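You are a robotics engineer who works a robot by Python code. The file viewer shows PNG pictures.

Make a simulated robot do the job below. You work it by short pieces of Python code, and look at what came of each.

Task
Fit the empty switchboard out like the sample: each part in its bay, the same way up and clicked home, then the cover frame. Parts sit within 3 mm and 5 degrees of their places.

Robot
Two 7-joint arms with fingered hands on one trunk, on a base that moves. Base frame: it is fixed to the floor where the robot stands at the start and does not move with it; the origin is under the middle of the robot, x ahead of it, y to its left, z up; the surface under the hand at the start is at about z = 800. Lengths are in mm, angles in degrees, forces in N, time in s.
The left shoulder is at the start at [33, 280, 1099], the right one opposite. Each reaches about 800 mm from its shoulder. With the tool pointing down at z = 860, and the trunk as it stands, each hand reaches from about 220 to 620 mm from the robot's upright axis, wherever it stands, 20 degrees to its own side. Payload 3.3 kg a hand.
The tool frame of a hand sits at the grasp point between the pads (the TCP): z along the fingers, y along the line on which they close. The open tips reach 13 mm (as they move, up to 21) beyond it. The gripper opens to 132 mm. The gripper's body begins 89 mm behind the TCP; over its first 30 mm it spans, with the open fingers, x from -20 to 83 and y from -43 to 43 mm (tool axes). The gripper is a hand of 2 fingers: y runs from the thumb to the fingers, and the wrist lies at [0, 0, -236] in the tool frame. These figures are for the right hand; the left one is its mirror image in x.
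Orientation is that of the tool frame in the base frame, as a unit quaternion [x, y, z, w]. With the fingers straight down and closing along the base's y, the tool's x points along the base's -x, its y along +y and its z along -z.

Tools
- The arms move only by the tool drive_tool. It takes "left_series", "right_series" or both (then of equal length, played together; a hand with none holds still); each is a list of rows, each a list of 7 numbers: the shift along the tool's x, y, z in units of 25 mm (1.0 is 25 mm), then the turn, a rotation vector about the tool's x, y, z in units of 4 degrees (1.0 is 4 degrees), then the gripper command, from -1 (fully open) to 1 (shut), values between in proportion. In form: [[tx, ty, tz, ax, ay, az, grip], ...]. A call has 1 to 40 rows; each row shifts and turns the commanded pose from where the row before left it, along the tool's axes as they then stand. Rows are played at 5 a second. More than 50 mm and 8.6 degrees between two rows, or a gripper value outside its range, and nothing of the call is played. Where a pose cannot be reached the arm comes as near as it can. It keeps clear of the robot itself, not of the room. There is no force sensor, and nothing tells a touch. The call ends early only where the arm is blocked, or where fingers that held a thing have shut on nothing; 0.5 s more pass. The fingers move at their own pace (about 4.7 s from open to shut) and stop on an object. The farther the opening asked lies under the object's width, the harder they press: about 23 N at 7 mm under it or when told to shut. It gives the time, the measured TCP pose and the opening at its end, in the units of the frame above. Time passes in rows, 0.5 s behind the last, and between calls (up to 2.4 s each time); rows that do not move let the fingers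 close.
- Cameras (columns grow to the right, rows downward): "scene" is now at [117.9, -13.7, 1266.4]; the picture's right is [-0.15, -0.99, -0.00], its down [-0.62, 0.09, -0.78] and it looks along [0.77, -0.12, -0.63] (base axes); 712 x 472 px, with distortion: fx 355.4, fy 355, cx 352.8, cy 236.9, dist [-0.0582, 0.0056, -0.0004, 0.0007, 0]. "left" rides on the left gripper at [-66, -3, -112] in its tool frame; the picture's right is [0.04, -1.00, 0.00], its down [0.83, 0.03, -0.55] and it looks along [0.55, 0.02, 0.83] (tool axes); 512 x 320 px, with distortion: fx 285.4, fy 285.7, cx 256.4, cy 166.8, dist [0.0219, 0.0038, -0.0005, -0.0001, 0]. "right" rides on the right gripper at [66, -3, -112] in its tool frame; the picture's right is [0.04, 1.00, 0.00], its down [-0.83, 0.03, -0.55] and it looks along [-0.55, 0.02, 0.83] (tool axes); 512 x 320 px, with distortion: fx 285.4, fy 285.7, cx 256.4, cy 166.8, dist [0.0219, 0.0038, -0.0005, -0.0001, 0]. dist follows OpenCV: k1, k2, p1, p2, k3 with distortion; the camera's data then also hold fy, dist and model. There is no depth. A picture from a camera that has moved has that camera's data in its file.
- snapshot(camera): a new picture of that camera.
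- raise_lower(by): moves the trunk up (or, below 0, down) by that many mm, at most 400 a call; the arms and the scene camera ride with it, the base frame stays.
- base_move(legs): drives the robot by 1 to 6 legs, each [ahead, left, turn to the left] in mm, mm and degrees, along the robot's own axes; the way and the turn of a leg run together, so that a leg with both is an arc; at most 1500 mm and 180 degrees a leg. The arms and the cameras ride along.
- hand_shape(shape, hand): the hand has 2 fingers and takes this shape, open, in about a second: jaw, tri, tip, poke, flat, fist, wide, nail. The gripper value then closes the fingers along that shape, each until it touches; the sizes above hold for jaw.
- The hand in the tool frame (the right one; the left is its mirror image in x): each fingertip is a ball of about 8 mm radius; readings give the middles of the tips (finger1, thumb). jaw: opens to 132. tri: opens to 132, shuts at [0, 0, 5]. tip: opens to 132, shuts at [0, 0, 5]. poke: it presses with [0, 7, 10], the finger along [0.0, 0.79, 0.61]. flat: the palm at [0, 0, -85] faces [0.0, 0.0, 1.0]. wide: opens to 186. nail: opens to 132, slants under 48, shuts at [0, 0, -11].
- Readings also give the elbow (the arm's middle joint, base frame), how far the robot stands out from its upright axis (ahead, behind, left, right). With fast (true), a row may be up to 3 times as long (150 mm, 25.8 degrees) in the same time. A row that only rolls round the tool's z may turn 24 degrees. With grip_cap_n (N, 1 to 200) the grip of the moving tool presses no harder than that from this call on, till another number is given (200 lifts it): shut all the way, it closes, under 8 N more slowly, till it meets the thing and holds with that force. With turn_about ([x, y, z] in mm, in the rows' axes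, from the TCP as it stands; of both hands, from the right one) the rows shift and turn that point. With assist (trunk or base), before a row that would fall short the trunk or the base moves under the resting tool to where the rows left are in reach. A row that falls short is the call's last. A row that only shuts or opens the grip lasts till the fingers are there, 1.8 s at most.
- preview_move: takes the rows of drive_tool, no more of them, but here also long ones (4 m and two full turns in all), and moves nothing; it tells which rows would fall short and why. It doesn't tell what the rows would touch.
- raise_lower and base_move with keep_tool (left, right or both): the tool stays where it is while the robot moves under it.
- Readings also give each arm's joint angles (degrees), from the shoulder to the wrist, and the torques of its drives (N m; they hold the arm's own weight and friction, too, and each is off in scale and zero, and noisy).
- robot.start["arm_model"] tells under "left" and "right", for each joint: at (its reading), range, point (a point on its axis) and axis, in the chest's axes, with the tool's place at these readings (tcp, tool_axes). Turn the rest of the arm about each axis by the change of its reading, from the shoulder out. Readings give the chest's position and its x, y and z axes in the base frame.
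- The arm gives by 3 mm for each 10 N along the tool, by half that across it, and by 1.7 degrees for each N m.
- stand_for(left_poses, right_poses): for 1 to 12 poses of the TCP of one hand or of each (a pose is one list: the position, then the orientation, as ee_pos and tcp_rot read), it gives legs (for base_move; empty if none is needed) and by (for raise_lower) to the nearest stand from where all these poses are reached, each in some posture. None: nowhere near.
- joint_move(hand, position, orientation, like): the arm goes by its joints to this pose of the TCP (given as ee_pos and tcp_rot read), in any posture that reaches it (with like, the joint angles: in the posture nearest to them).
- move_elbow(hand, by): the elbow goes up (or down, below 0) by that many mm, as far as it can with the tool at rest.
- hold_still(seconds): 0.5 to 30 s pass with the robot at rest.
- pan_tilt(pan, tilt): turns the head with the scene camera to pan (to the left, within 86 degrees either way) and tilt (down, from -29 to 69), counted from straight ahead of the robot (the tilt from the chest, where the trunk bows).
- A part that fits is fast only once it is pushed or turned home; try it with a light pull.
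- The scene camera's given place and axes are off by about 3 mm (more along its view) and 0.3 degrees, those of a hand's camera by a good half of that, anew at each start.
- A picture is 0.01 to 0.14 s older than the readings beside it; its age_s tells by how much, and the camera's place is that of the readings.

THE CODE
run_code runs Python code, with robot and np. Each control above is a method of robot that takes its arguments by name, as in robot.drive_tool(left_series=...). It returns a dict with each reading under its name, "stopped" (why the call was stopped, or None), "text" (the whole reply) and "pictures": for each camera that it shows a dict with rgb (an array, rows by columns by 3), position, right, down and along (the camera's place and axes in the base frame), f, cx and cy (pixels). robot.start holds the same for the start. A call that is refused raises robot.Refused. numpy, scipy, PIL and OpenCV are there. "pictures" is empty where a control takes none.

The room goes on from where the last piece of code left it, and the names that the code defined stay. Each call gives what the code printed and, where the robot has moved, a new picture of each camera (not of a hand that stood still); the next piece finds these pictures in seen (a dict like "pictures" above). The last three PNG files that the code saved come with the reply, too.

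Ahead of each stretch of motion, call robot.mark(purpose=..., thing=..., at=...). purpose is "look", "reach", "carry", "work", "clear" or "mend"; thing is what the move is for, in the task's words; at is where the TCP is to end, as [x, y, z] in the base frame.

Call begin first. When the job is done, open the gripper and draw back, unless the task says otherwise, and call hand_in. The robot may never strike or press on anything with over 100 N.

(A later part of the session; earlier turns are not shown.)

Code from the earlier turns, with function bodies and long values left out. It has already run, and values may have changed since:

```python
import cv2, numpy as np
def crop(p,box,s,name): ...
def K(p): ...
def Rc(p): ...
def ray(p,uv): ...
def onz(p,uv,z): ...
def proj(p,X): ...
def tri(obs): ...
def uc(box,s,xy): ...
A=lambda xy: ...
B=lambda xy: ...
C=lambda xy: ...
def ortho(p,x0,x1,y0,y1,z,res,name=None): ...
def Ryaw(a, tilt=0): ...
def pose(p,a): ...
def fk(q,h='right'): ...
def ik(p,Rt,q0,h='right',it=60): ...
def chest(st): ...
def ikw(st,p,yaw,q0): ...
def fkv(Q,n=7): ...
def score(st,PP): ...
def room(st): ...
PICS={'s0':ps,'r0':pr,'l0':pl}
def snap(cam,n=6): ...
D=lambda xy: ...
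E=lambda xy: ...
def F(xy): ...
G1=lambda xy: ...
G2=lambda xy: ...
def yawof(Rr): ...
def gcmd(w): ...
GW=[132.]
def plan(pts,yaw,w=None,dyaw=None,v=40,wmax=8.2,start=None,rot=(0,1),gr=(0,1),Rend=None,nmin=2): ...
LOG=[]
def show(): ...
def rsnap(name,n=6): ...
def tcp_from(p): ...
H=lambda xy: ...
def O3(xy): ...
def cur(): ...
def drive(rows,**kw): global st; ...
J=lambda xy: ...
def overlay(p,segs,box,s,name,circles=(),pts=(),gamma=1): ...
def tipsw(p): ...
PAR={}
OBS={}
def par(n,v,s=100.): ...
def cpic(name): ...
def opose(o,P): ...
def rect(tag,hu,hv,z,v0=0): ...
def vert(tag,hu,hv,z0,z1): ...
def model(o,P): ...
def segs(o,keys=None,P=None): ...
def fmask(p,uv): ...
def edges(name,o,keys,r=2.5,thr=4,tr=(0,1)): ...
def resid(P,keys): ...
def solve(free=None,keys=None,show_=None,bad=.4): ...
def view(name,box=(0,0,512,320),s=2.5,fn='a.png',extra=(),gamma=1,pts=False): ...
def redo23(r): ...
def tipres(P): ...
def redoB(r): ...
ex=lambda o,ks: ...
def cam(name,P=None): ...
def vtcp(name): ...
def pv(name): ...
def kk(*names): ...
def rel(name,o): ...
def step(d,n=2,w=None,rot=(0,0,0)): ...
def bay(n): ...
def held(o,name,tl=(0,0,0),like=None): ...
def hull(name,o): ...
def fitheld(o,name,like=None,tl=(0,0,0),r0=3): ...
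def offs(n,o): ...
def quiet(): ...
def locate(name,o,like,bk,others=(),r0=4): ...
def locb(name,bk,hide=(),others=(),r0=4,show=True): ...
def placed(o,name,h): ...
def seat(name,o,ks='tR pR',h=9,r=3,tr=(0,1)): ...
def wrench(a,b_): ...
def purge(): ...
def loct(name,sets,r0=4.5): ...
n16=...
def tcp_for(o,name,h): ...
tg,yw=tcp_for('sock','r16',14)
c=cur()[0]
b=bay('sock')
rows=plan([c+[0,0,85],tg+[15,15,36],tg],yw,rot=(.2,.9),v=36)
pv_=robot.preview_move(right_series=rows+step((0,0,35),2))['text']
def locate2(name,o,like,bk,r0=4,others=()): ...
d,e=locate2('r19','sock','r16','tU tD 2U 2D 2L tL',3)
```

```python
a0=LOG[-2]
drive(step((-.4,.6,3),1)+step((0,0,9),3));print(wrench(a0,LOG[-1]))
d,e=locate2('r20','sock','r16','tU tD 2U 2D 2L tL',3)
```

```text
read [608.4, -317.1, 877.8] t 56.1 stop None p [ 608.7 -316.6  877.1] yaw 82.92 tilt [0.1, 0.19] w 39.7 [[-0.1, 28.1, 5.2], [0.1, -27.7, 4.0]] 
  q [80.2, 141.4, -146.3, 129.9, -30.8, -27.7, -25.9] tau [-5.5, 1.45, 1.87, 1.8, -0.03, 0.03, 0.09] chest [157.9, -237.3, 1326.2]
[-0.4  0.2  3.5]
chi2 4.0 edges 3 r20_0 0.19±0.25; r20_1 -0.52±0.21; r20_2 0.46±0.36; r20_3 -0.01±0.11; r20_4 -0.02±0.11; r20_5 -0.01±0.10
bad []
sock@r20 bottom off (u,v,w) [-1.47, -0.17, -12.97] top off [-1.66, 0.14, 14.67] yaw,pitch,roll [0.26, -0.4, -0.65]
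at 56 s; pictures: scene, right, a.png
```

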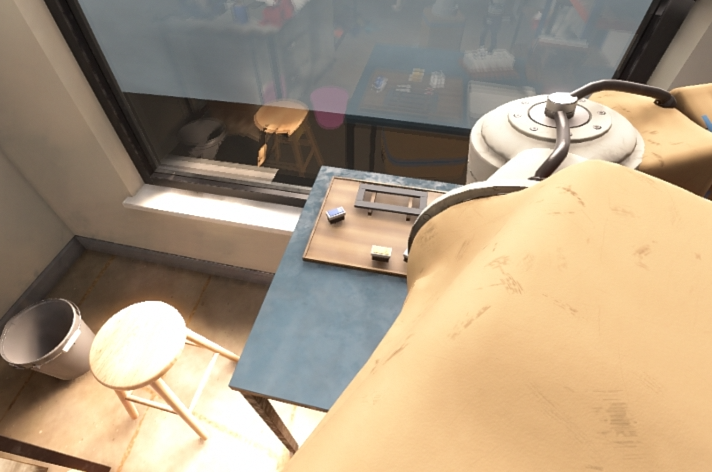

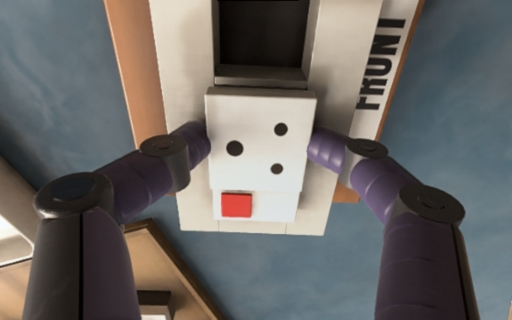

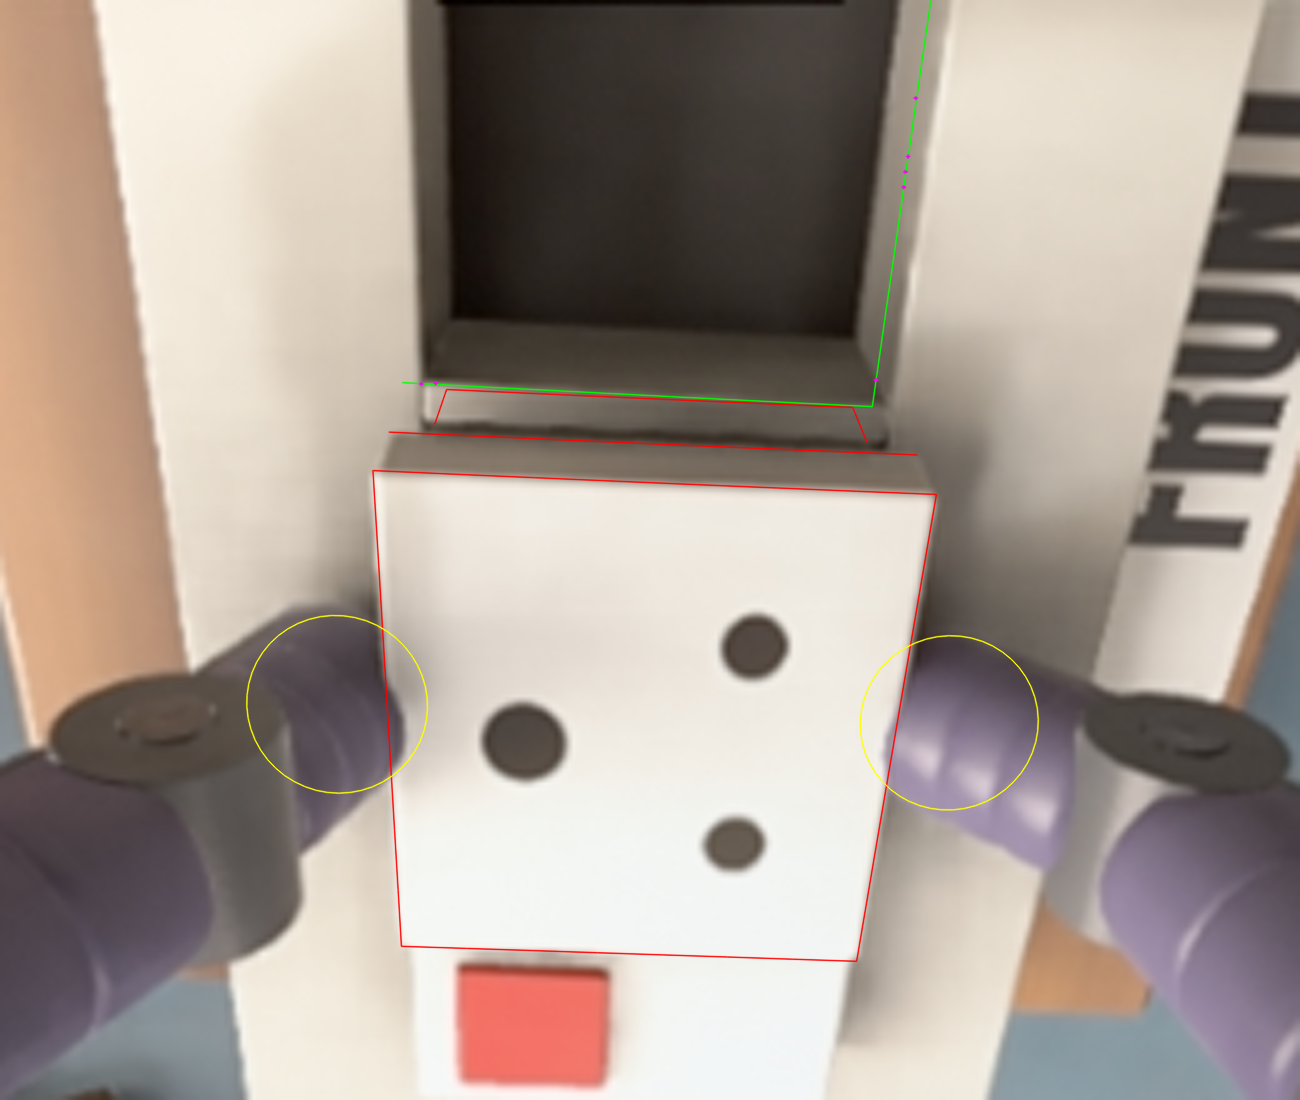

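```python
for k in pv('r20'): PAR[k]=0
d,e=locate2('r20','sock','r16','tU tD 2U 2D 2L tL',5.5)
robot.mark(purpose='work',thing='socket part',at=[float(b[0]),float(b[1]),884])
drive(step((0,0,0),1,w=50)+step((0,0,-19),2,w=50)+step((0,0,0),1,w=0)+step((0,1,20),5,w=0));print(wrench(a0,LOG[-1]))
locb('r21','tU tD 2U 2D 2L tL',r0=5.5);n=seat('r21','sock');_=view('r21',(130,20,390,240),5,'a.png',pts=True,gamma=.8)
```

```text
chi2 16.0 edges 6 r20_0 1.48±0.21; r20_1 -0.67±0.14; r20_2 -0.04±0.11; r20_3 -0.10±0.06; r20_4 -0.16±0.08; r20_5 0.00±0.06
bad []
sock@r20 bottom off (u,v,w) [0.17, 0.09, -13.36] top off [-0.08, 0.35, 14.27] yaw,pitch,roll [0.17, -0.5, -0.56]
read [607.7, -316.7, 884.9] t 61.0 stop None p [ 606.7 -316.1  885.2] yaw 82.93 tilt [0.23, 0.06] w 0.0 [[-0.3, 5.9, 4.0], [0.1, -4.1, 2.8]] 
  q [79.5, 142.4, -144.7, 131.0, -32.0, -27.6, -25.7] tau [-4.0, 1.3, -0.68, -0.31, -0.34, 0.29, -0.06] chest [155.2, -236.9, 1327.6]
[ -1.7  -0.2 -19.4]
chi2 17.9 edges 6 r21_0 1.83±0.25; r21_1 -0.29±0.16; r21_2 -0.25±0.11; r21_3 -0.12±0.06; r21_4 -0.12±0.09; r21_5 -0.03±0.09
bad []
tcp in board [-1.82, 24.86, 22.45] yaw 0.41
r21 sock top over board 10.07
at 61 s; pictures: scene, right, a.png
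```

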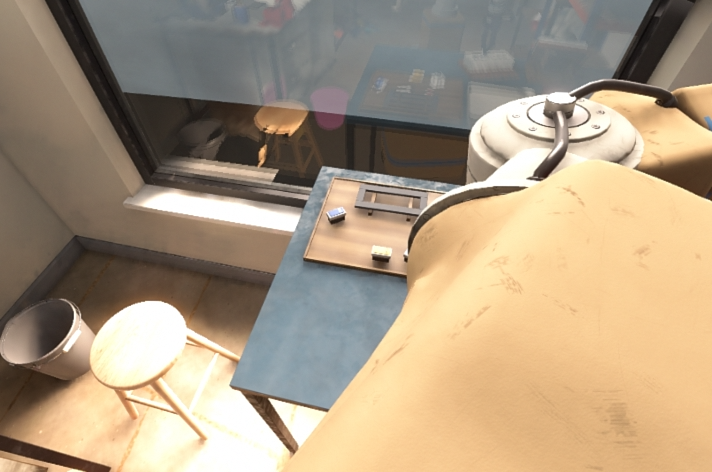

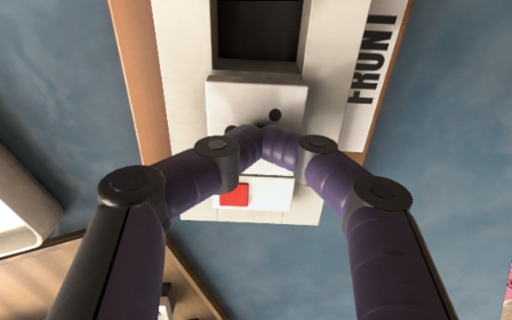

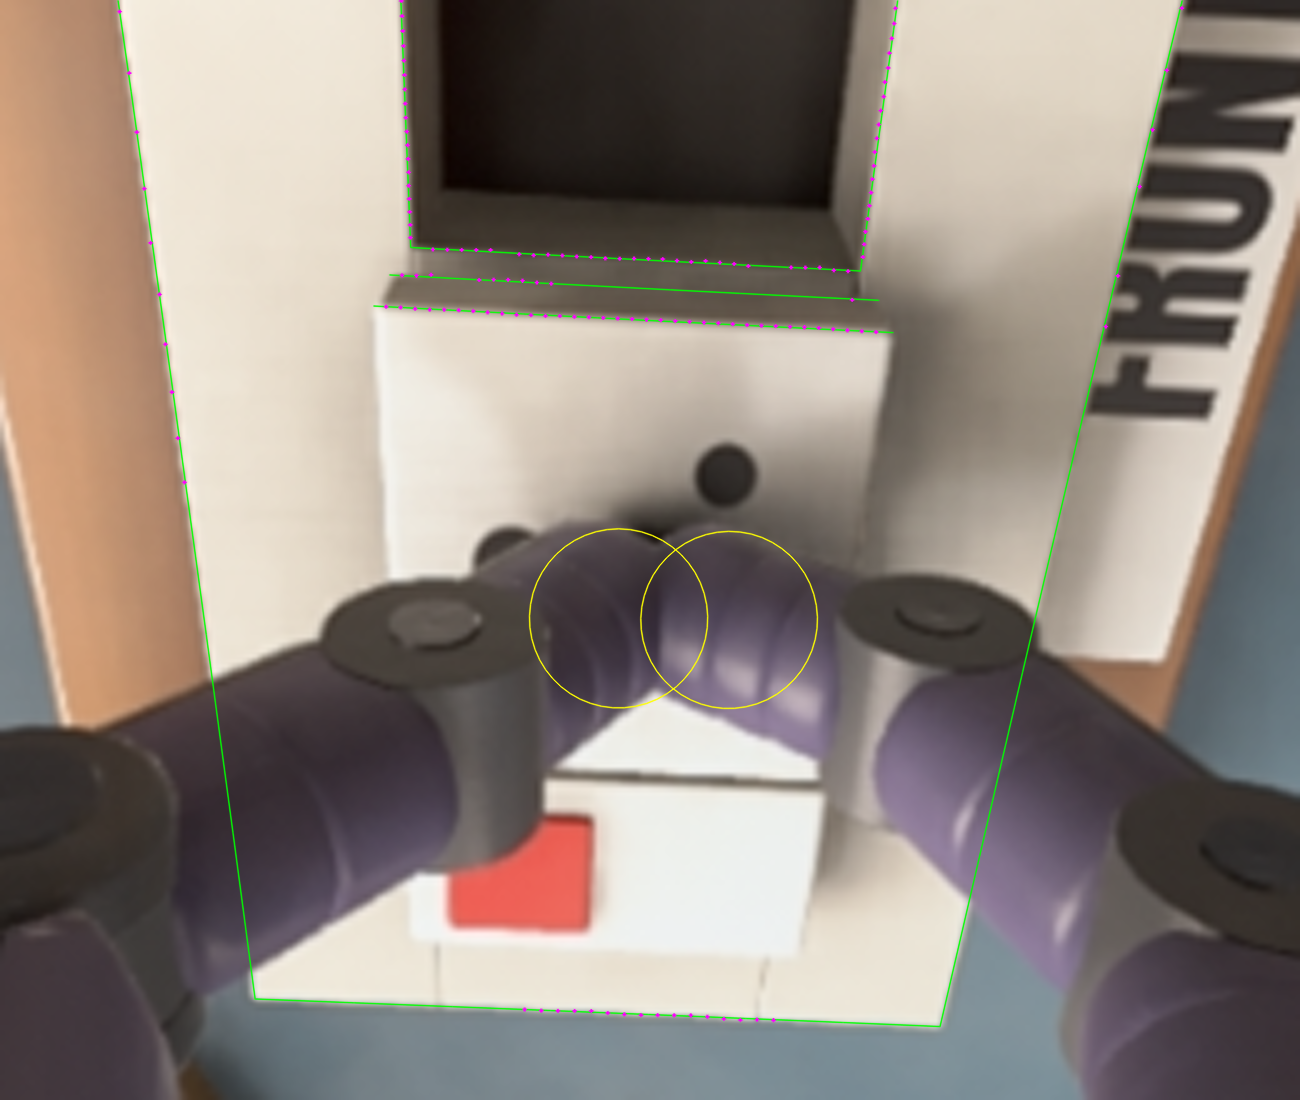

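```python
drive(step((0,-1,-14),3,w=0)+step((0,0,0),1,w=51));a0=LOG[-1]
def fitseat(name,o,ks='tU tD tL'):
    n=seat(name,o)
    with quiet(): edges(name,n,ks,2,thr=1.5)
    solve([n+a for a in 'xyza']+pv(name),kk(name),lambda n:0);offs(n,o);return n
def tob(name,o,h):
    t,Rt=vtcp(name);return Rt.inv().apply(bay(o)+[0,0,h]-t)
locb('r22','tU tD 2U 2D 2L tL',r0=5.5);n=fitseat('r22','sock','tU tD');_=view('r22',(130,20,390,240),5,'a.png',pts=True,gamma=.9)
d=tob('r22','sock',12.6);print(d);assert np.abs(d[:2]).max()<2.5 and 11<d[2]<18
drive(step(d,3)+step((0,0,0),2,w=37)+step((0,0,-4),2,w=37),grip_cap_n=4);print(wrench(a0,LOG[-1]))
locb('r23','tU tD 2U 2D 2L tL',r0=5.5);n=seat('r23','sock');_=view('r23',(130,20,390,240),5,'b.png',pts=True,gamma=.9)
```

```text
read [610.1, -316.3, 890.6] t 62.5 stop None p [ 609.  -315.4  890.4] yaw 82.89 tilt [0.13, 0.13] w 50.4 [[0.1, 33.2, 4.9], [0.2, -34.7, 4.8]] 
  q [74.6, 138.8, -145.2, 132.2, -26.8, -27.0, -24.0] tau [-5.28, 3.82, 1.41, 1.44, 0.03, -0.04, -0.08] chest [157.4, -239.0, 1326.6]
chi2 14.3 edges 6 r22_0 0.90±0.24; r22_1 -1.16±0.17; r22_2 -0.41±0.13; r22_3 -0.01±0.07; r22_4 -0.07±0.08; r22_5 -0.01±0.07
bad []
tcp in board [-0.51, 24.65, 27.39] yaw 0.38
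r22 sock top over board 10.30
chi2 22.1 edges 10 
bad []
sock@r22 bottom off (u,v,w) [-0.04, 0.36, -18.6] top off [-0.04, 0.36, 9.04] yaw,pitch,roll [-0.06, 0.0, 0.0]
[ 0.  -0.5 14.8]
read [609.8, -316.0, 877.1] t 65.1 stop None p [ 609.8 -316.6  878.6] yaw 82.92 tilt [0.01, 0.08] w 42.9 [[0.2, 28.5, 5.3], [-0.2, -28.6, 4.2]] 
  q [80.5, 141.2, -146.8, 129.8, -30.6, -27.9, -25.9] tau [-5.76, 3.08, 1.71, 1.96, 0.01, -0.06, -0.03] chest [156.5, -237.8, 1328.0]
[-0.  -0.1  4.1]
chi2 11.5 edges 6 r23_0 0.38±0.22; r23_1 0.18±0.15; r23_2 -0.37±0.11; r23_3 0.00±0.06; r23_4 -0.09±0.08; r23_5 0.04±0.07
bad []
tcp in board [-0.26, 24.82, 15.58] yaw 0.36
r23 sock top over board 10.14
at 65 s; pictures: scene, right, a.png, b.png
```

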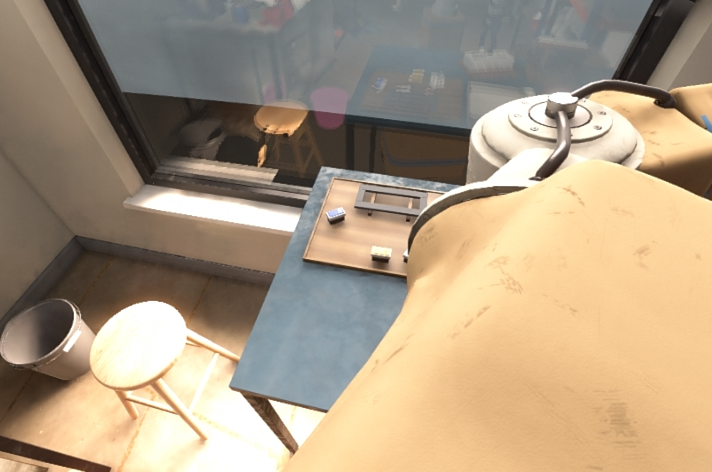

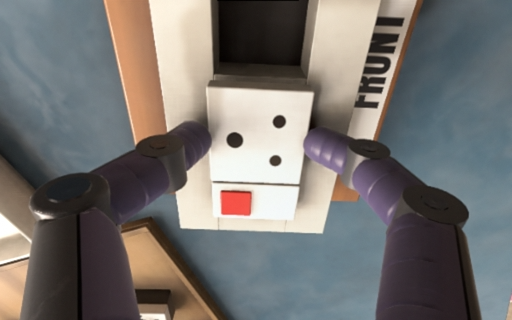

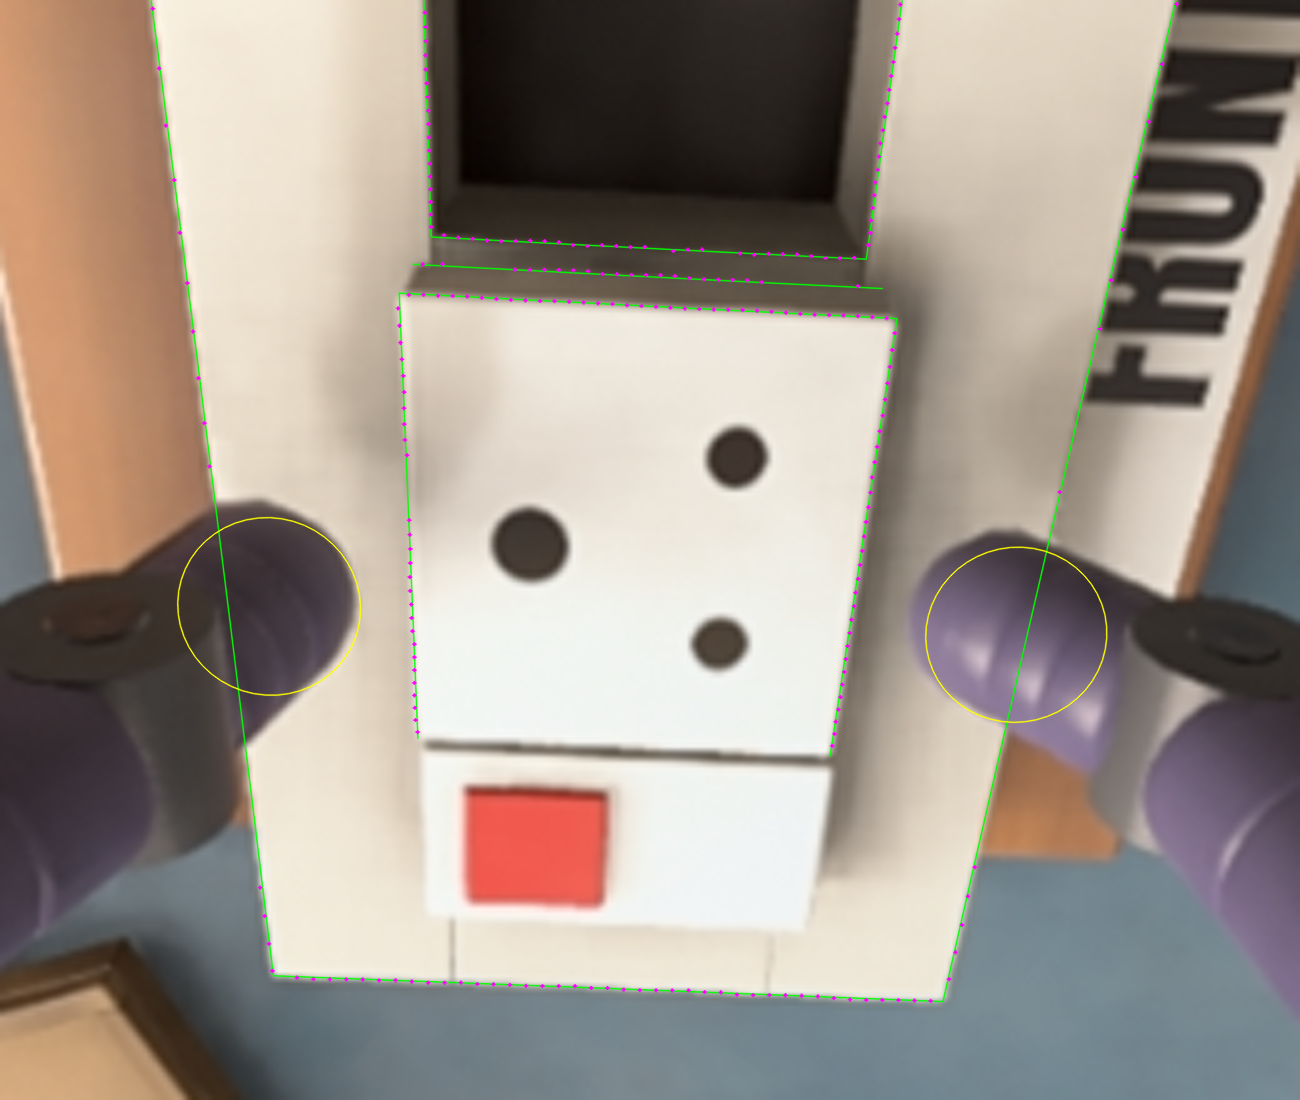

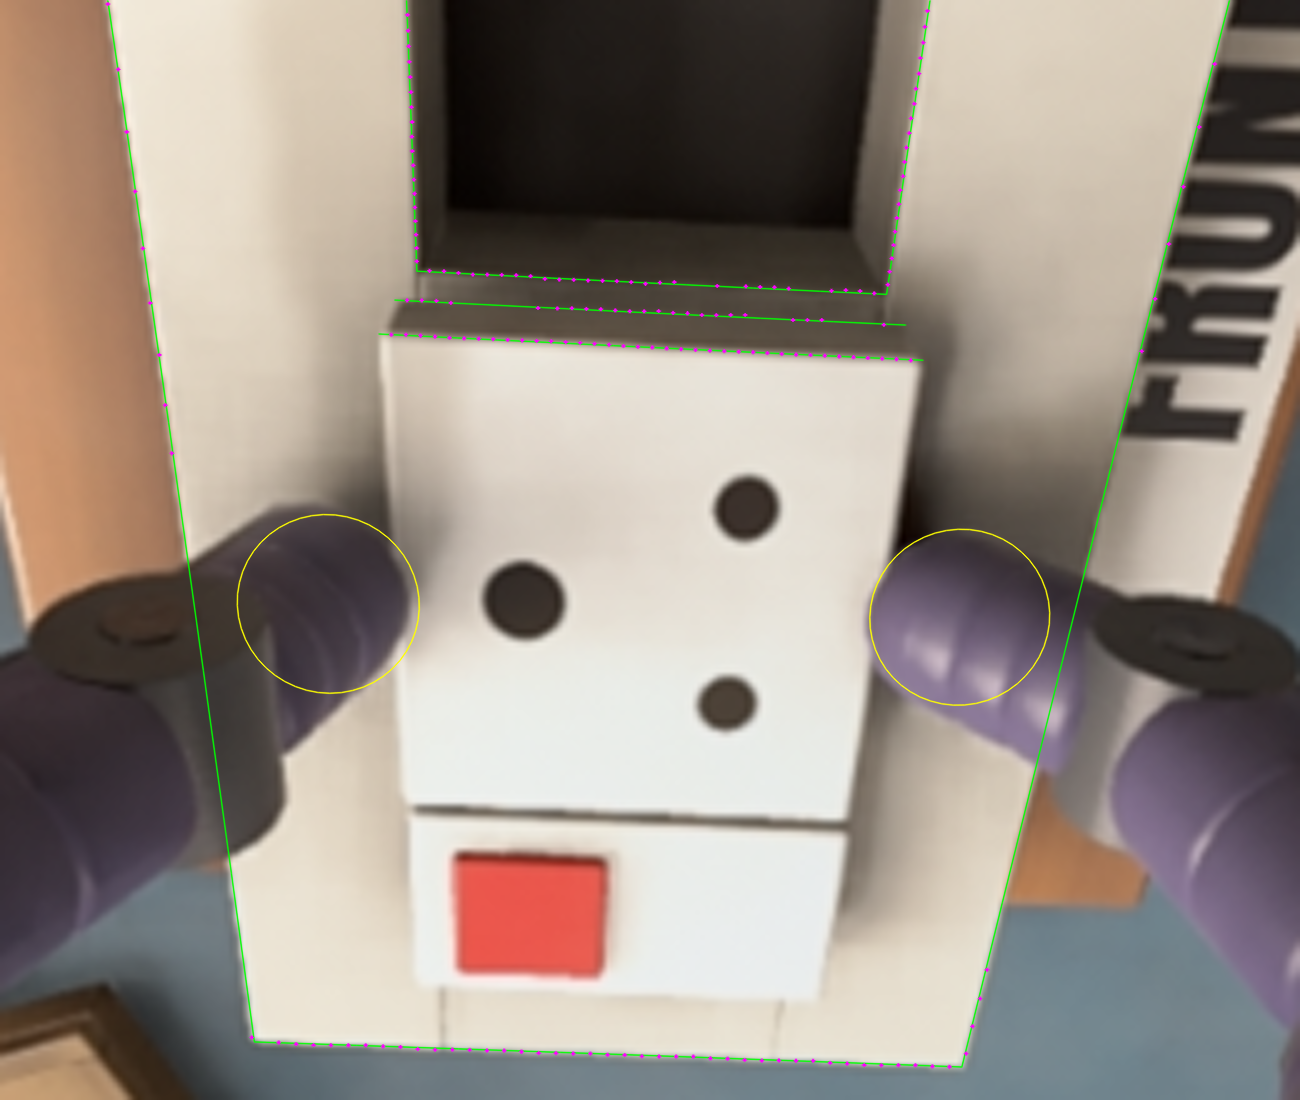

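```python
purge()
tg=np.array([PAR['regx'],PAR['regy'],860.]);c,Rt=vtcp('r23');c=c+[0,0,1]
robot.mark(purpose='reach',thing='regulator part',at=[float(tg[0]),float(tg[1]),838])
r0_=step((0,0,0),1,w=52);GW[0]=52
rows=r0_+plan([c+[0,0,50],tg+[0,0,65],tg],PAR['rega']+90,start=(c,Rt),v=40,rot=(.15,.95),wmax=8.5)
pv_=robot.preview_move(right_series=rows)['text'];print(len(rows),pv_);assert pv_.startswith('every')
drive(rows,grip_cap_n=200)
loct('r24',[('reg','tU tD tL tR')],r0=4);_=view('r24',pts=True)
```

```text
17 every row is in reach
right fingertips at the last pose, as now bent (base frame): [[746.0, -73.0, 855.0], [739.0, -130.0, 856.0]]
read [742.2, -101.0, 859.5] t 69.6 stop None p [742.5 -99.8 860.8] yaw -6.63 tilt [-0.12, 0.05] w 51.2 [[0.1, 33.5, 4.4], [0.2, -33.8, 5.1]] 
  q [65.7, 94.7, -113.4, 98.5, -42.2, -4.5, 96.6] tau [2.0, 7.01, 2.9, -0.1, -0.04, -0.04, -0.01] chest [158.8, -235.4, 1327.4]
chi2 7.9 edges 4 r24_0 0.36±0.24; r24_1 -0.59±0.29; r24_2 -0.06±0.24; r24_3 -0.03±0.11; r24_4 -0.05±0.11; r24_5 -0.00±0.09
bad []
tcp [ 742.9 -100.5  860.8] yaw -6.65 reg in tool [1.24, -0.58, 23.5]
at 70 s; pictures: scene, right, a.png
```

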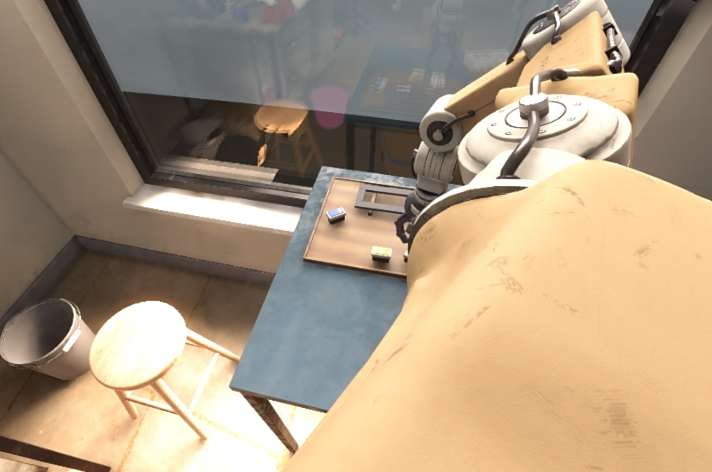

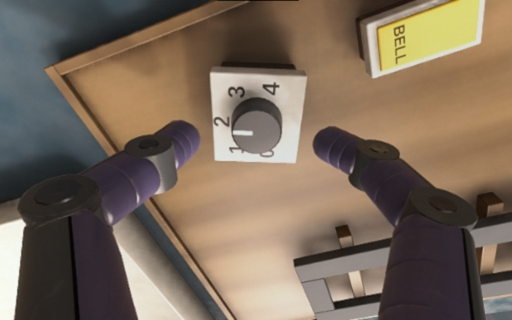

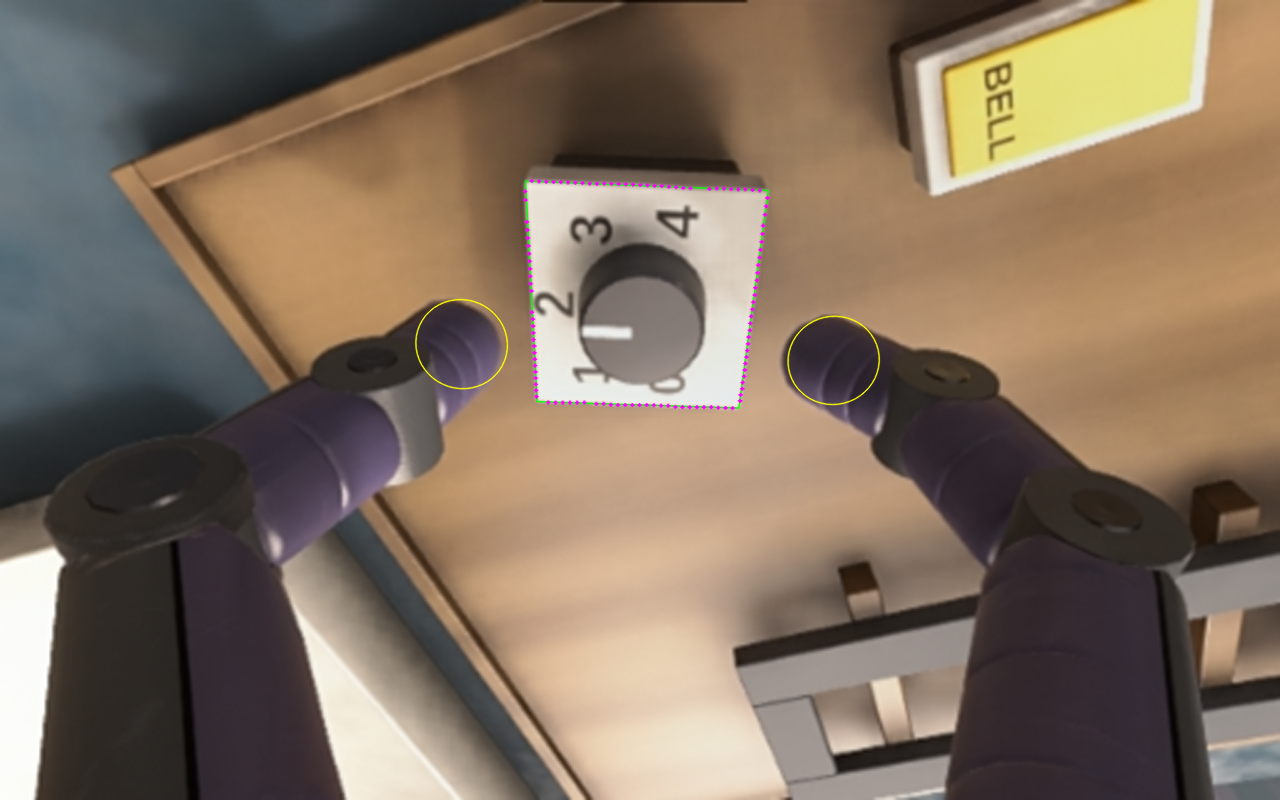

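```python
t,Rt=vtcp('r24');d=Rt.inv().apply(opose('reg',PAR)[0]-t)-[0,.2,.5];print(d)
drive(step(d,3,rot=(0,0,-.2))+step((0,0,0),1)+step((0,0,0),2,w=35))
p=rsnap('r25');n25,_=fitheld('reg','r25',tl=(-.3,.3,.3));rel('r25',n25);_=view('r25',(130,50,400,210),5,pts=True)
print([round(PAR[n25+a],2) for a in('a','ry','rx')])
```

```text
[ 1.2 -0.8 23. ]
read [740.7, -103.1, 835.5] t 72.8 stop None p [ 740.3 -101.9  834.1] yaw -6.46 tilt [0.02, -0.09] w 40.3 [[0.1, 27.5, 5.0], [-0.2, -27.7, 3.8]] 
  q [62.3, 90.8, -116.6, 95.4, -35.5, -4.2, 97.6] tau [1.82, 8.45, 2.72, -0.36, -0.06, -0.02, -0.02] chest [158.8, -235.4, 1327.4]
chi2 25.9 edges 5 
bad []
chi2 28.3 edges 8 
bad []
tcp [ 740.3 -101.9  834.1] yaw -6.46 reg@r25 in tool [0.45, 0.11, -2.19]
[-96.58, -0.27, -0.34]
at 73 s; pictures: scene, right, a.png
```

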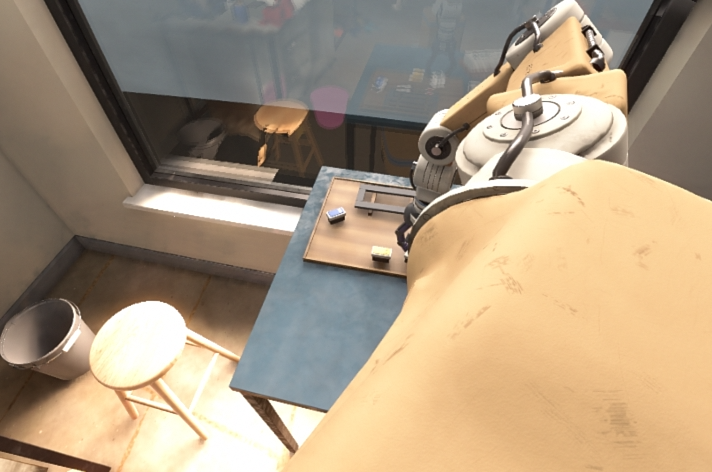

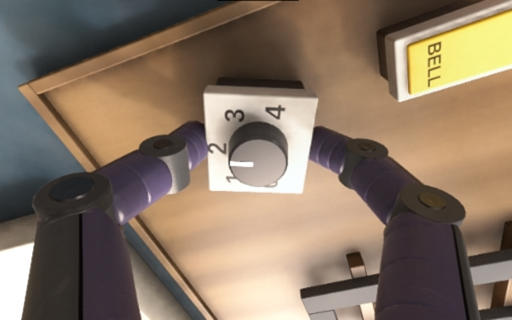

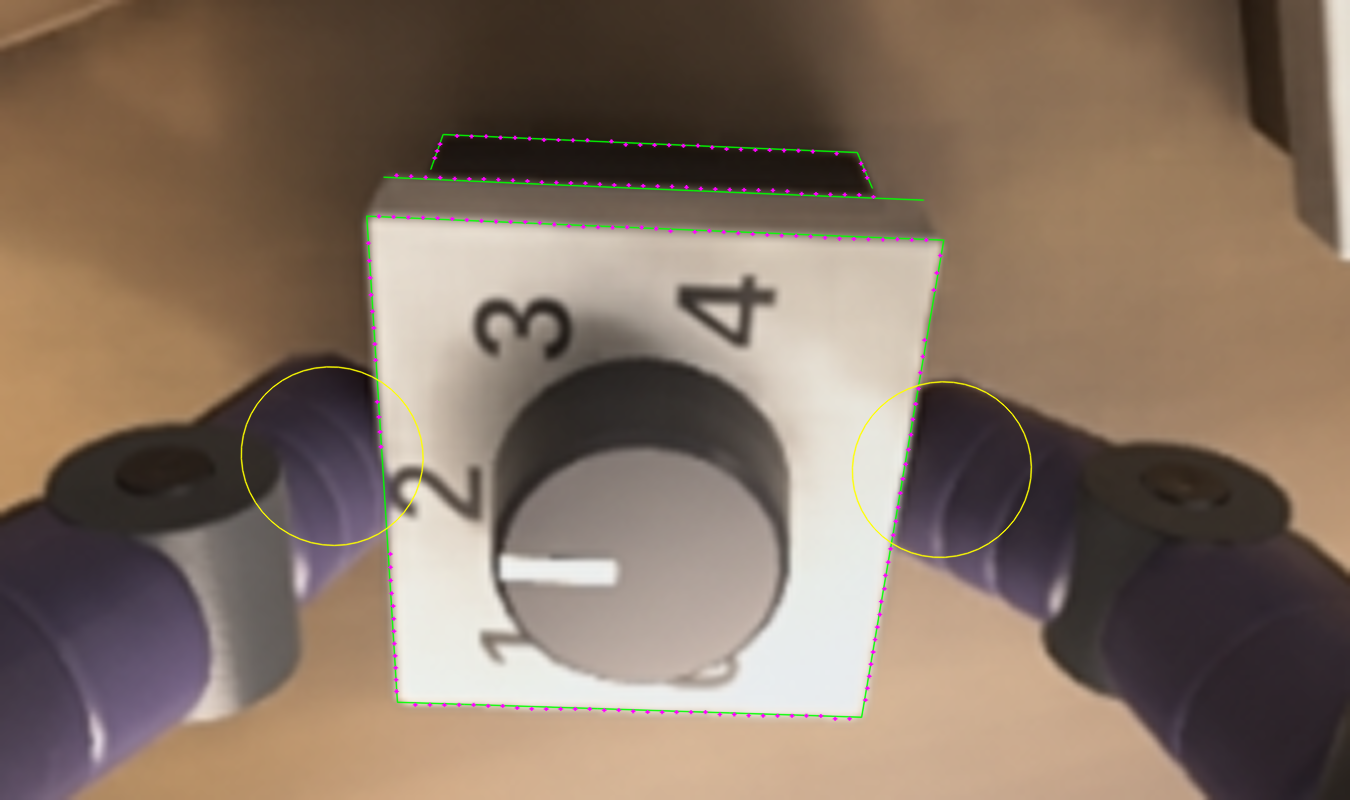

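```python
tg,yw=tcp_for('reg','r25',14);tg=tg+[0,-.8,0];print(tg,yw);c=cur()[0]+[.2,-.5,.8];b=bay('reg')
rows=plan([c+[0,0,90],tg+[12,20,36],tg],yw,rot=(.15,.9),v=36,start=(c,cur()[1]))+step((0,0,8),2)
pv_=robot.preview_move(right_series=rows+step((0,0,27),2))['text'];print(len(rows),pv_)
assert pv_.startswith('every')
robot.mark(purpose='carry',thing='regulator part',at=[float(b[0]),float(b[1]),876])
drive(rows)
d,e=locate2('r26','reg','r25','tU tD 3U 3D 3L 2R tL',5)
```

```text
[ 604.2 -365.6  902.1] 82.60119847939609
20 every row is in reach
right fingertips at the last pose, as now bent (base frame): [[578.0, -362.0, 864.0], [633.0, -369.0, 865.0]]
read [605.5, -364.6, 894.9] t 78.9 stop None p [ 606.4 -364.3  896. ] yaw 82.39 tilt [-0.24, 0.03] w 40.3 [[0.1, 27.5, 5.0], [-0.2, -27.7, 3.8]] 
  q [-23.7, 91.3, -115.0, 128.0, 54.9, -22.8, -23.6] tau [-2.84, 12.93, -2.31, 1.86, -0.02, -0.06, 0.01] chest [157.7, -237.5, 1327.1]
chi2 19.6 edges 7 r26_0 -0.09±0.26; r26_1 -1.36±0.13; r26_2 0.27±0.17; r26_3 -0.07±0.06; r26_4 -0.06±0.08; r26_5 -0.05±0.06
bad []
reg@r26 bottom off (u,v,w) [2.28, -0.41, 8.23] top off [2.24, -0.22, 35.86] yaw,pitch,roll [-0.21, -0.09, -0.39]
at 79 s; pictures: scene, right, a.png
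```

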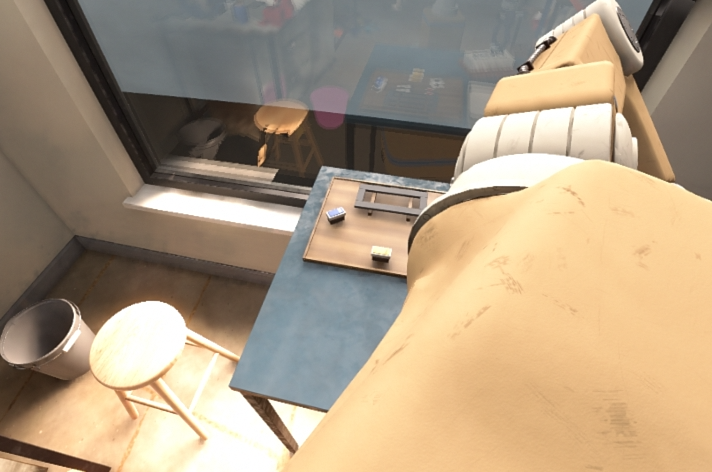

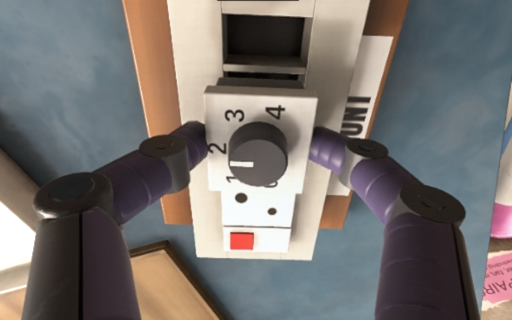

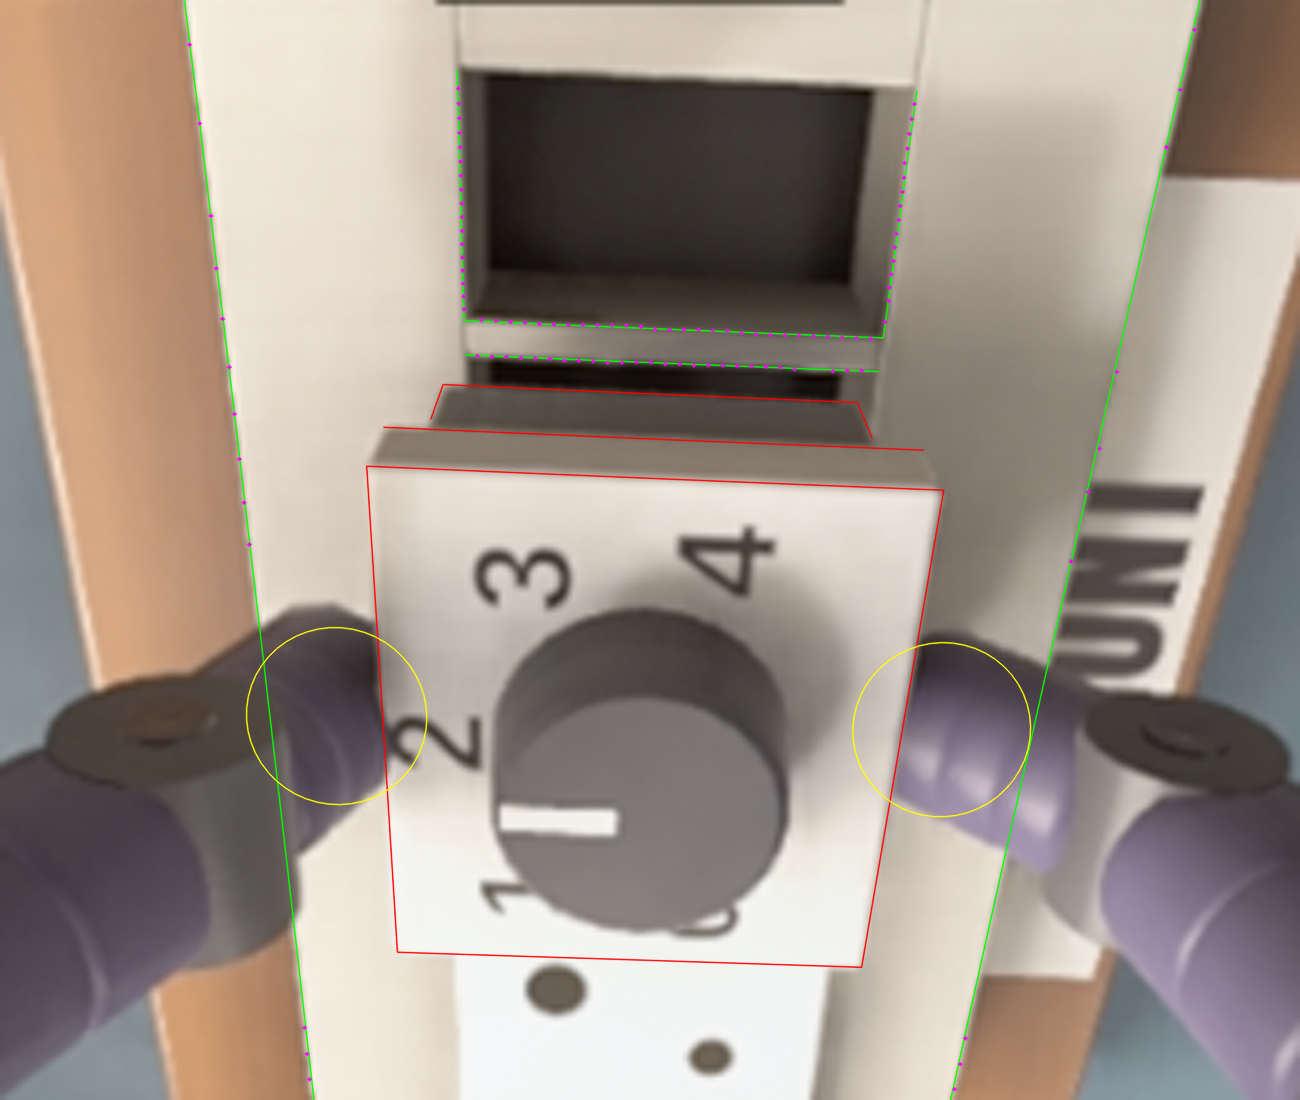

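```python
drive(step((d[1],d[0],d[2]-2.5),2,rot=(0,0,e[0])))
BK='tU tD 3U 3D 3L 2R 3R tL'
d,e=locate2('r27','reg','r25',BK,5)
```

```text
read [603.3, -363.2, 889.9] t 79.7 stop None p [ 601.5 -363.5  890. ] yaw 83.03 tilt [0.17, -0.12] w 40.3 [[0.1, 27.5, 5.0], [-0.2, -27.7, 3.8]] 
  q [-23.3, 89.9, -114.4, 127.5, 54.9, -24.4, -24.3] tau [-2.97, 11.63, -2.08, 1.7, -0.03, -0.09, 0.01] chest [157.6, -237.5, 1327.1]
chi2 213.3 edges 7 r27_0 -1.30±0.28; r27_1 0.28±0.16; r27_2 0.20±0.29; r27_3 0.13±0.09; r27_4 -0.90±0.09; r27_5 0.98±0.07
bad [(('r27', 'board', 'tU'), 0.42, 0.43), (('r27', 'board', 'tD'), -0.55, 0.26), (('r27', 'board', '3D'), 0.47, 0.1), (('r27', 'board', '2R'), 0.26, 0.31), (('r27', 'board', '3R'), -0.31, 0.44)]
reg@r27 bottom off (u,v,w) [-2.11, 0.84, 2.0] top off [-2.4, 1.04, 29.63] yaw,pitch,roll [-0.89, -0.62, -0.41]
at 80 s; pictures: scene, right, a.png
```

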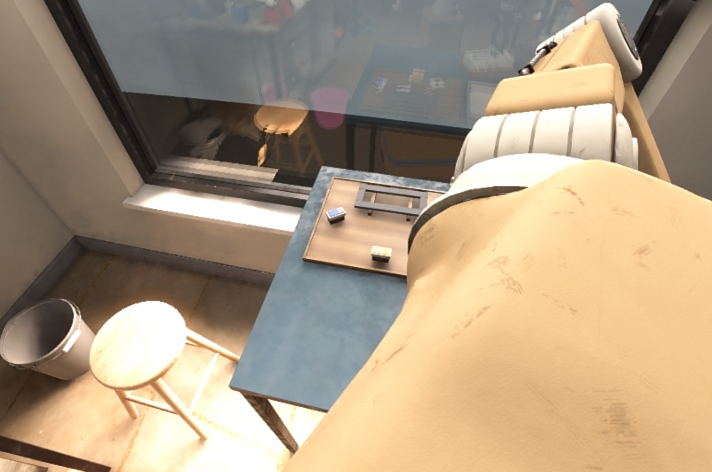

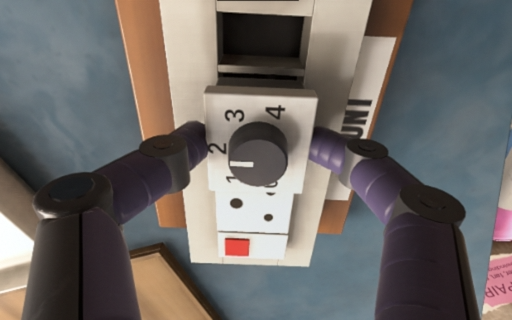

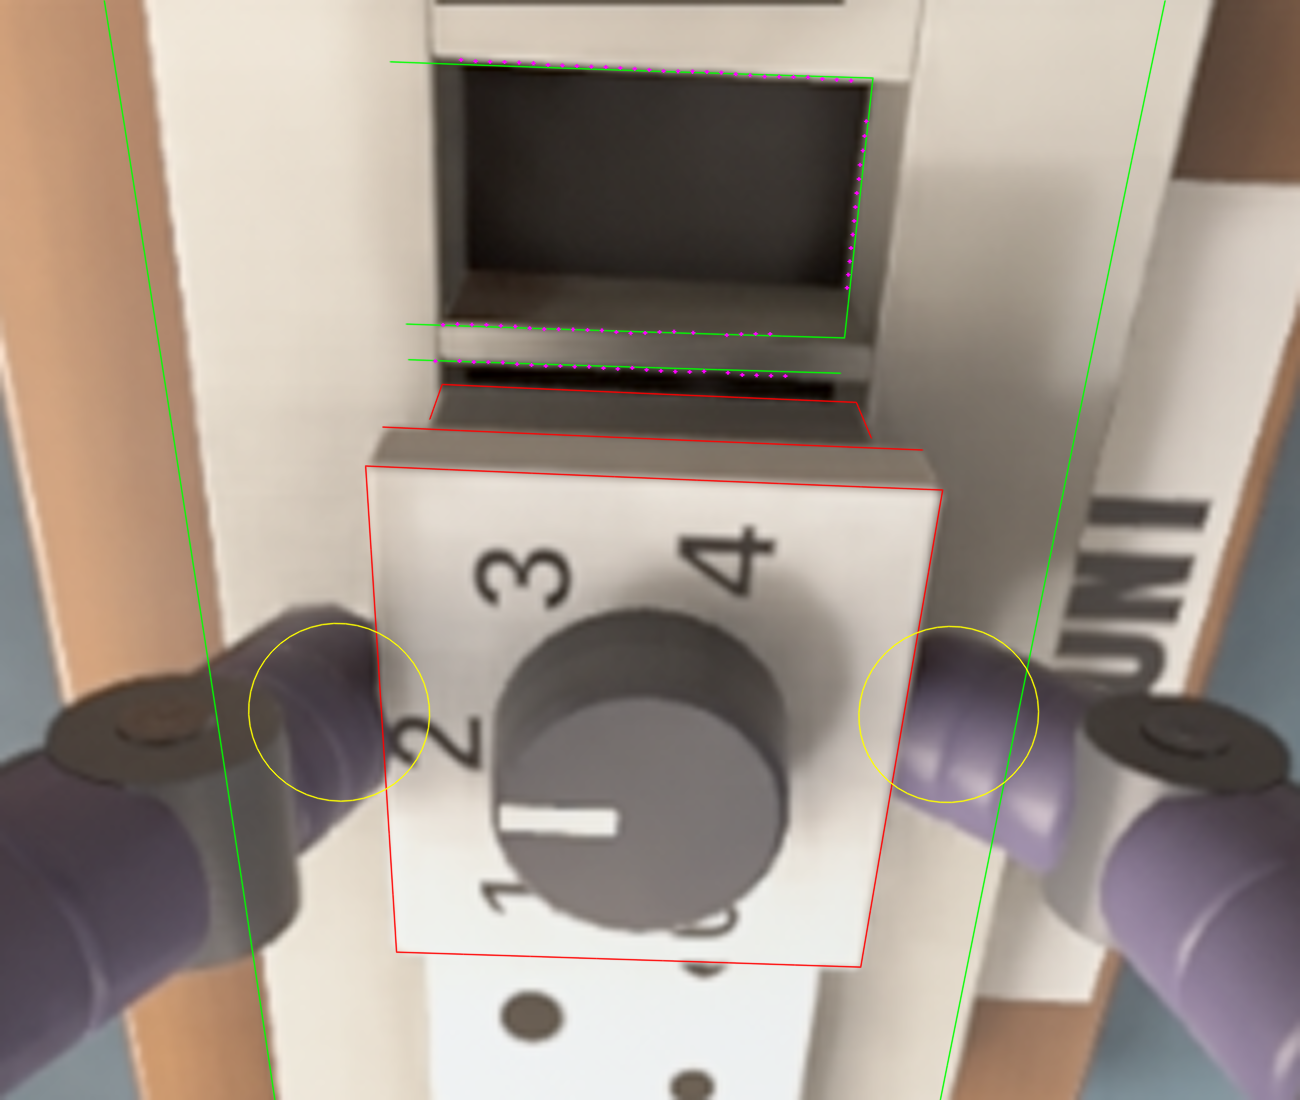

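```python
def coarse(name):
    if name not in PICS: rsnap(name)
    cam(name)
    for k in kk(name): OBS.pop(k)
    for k in pv(name): PAR[k]=0
    with quiet():
        for r in(8,3): edges(name,'board','tU tD tL',r,thr=10,);solve(pv(name),kk(name))
coarse('r27');d,e=locate2('r27','reg','r25',BK,2.5)
```

```text
chi2 41.5 edges 8 r27_0 2.55±0.24; r27_1 -0.71±0.12; r27_2 -0.60±0.15; r27_3 -0.12±0.05; r27_4 -0.16±0.08; r27_5 0.03±0.06
bad [(('r27', 'board', '3R'), -0.4, 0.13)]
reg@r27 bottom off (u,v,w) [0.24, 0.89, 1.47] top off [-0.01, 0.97, 29.11] yaw,pitch,roll [0.31, -0.52, -0.18]
at 80 s; pictures: a.png
```

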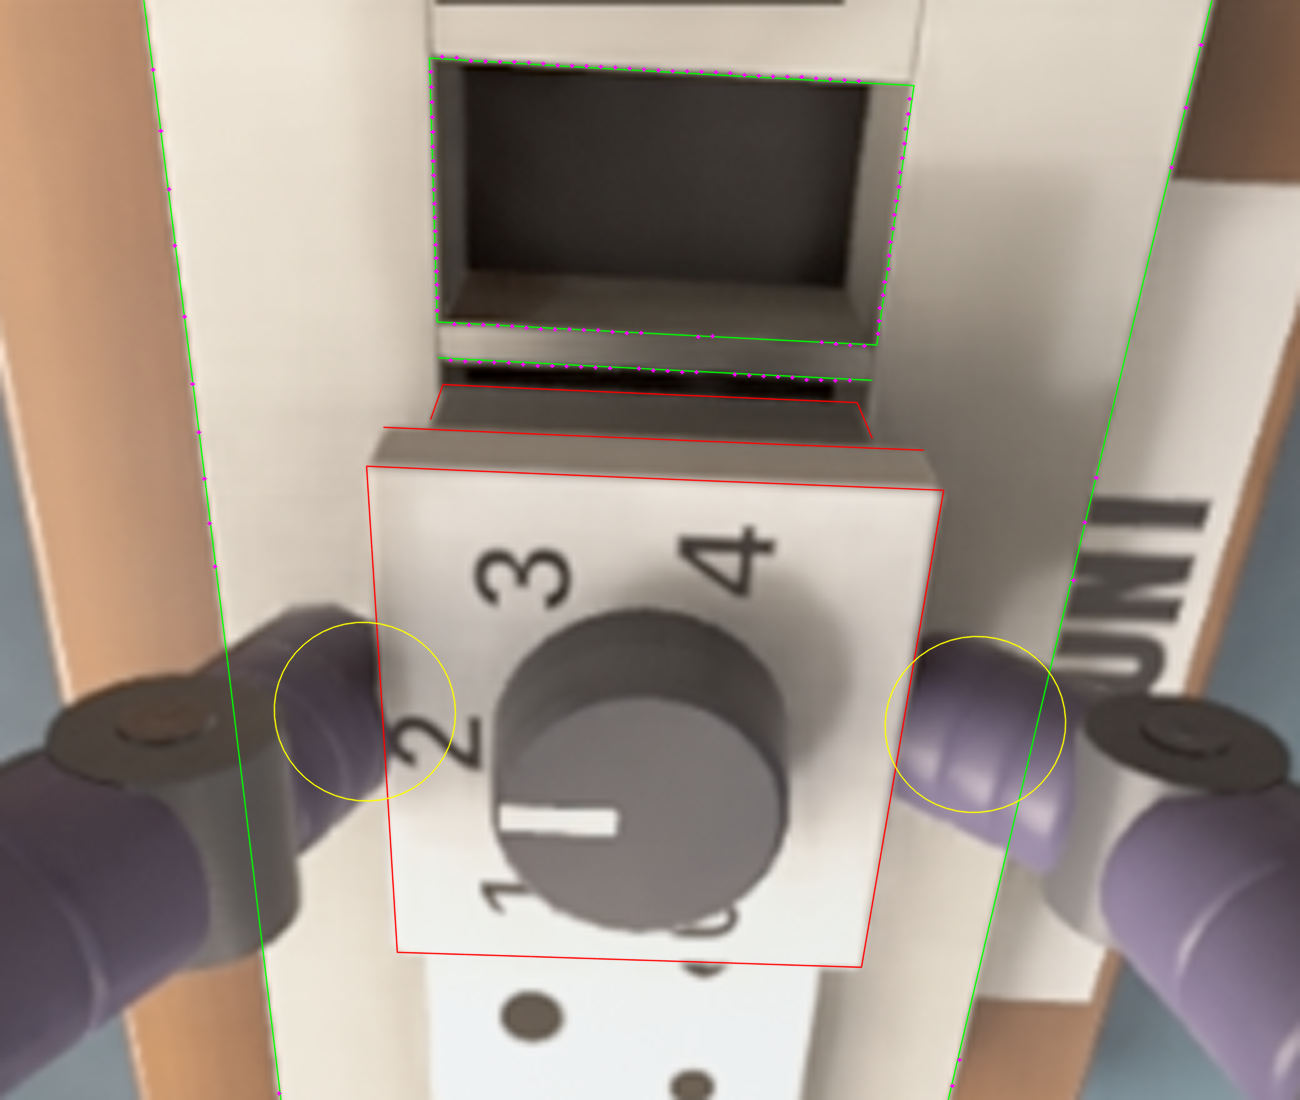

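```python
a0=LOG[-1]
drive(step((.9,.2,.1),1,rot=(0,0,.15))+step((0,0,.6),1)+step((0,0,4),2));print(wrench(a0,LOG[-1]))
BK='tU tD 3U 3D 3L 3R tL'
coarse('r28');d,e=locate2('r28','reg','r25',BK,2.5)
```

```text
read [601.5, -364.8, 885.5] t 80.8 stop None p [ 601.5 -365.   886.8] yaw 82.96 tilt [0.18, -0.16] w 40.3 [[0.1, 27.5, 5.0], [-0.2, -27.7, 3.8]] 
  q [-23.4, 89.0, -114.4, 126.8, 55.1, -24.7, -24.2] tau [-3.07, 12.36, -2.34, 2.24, -0.36, 0.06, 0.01] chest [157.5, -237.3, 1327.2]
[-1.  -0.6  2. ]
chi2 30.6 edges 7 r28_0 1.26±0.23; r28_1 -0.75±0.12; r28_2 -0.83±0.14; r28_3 -0.06±0.05; r28_4 -0.10±0.08; r28_5 0.02±0.06
bad [(('r28', 'board', '3L'), -0.39, 0.25)]
reg@r28 bottom off (u,v,w) [-0.96, -0.88, -2.09] top off [-1.21, -0.78, 25.55] yaw,pitch,roll [0.28, -0.5, -0.2]
at 81 s; pictures: scene, right, a.png
```

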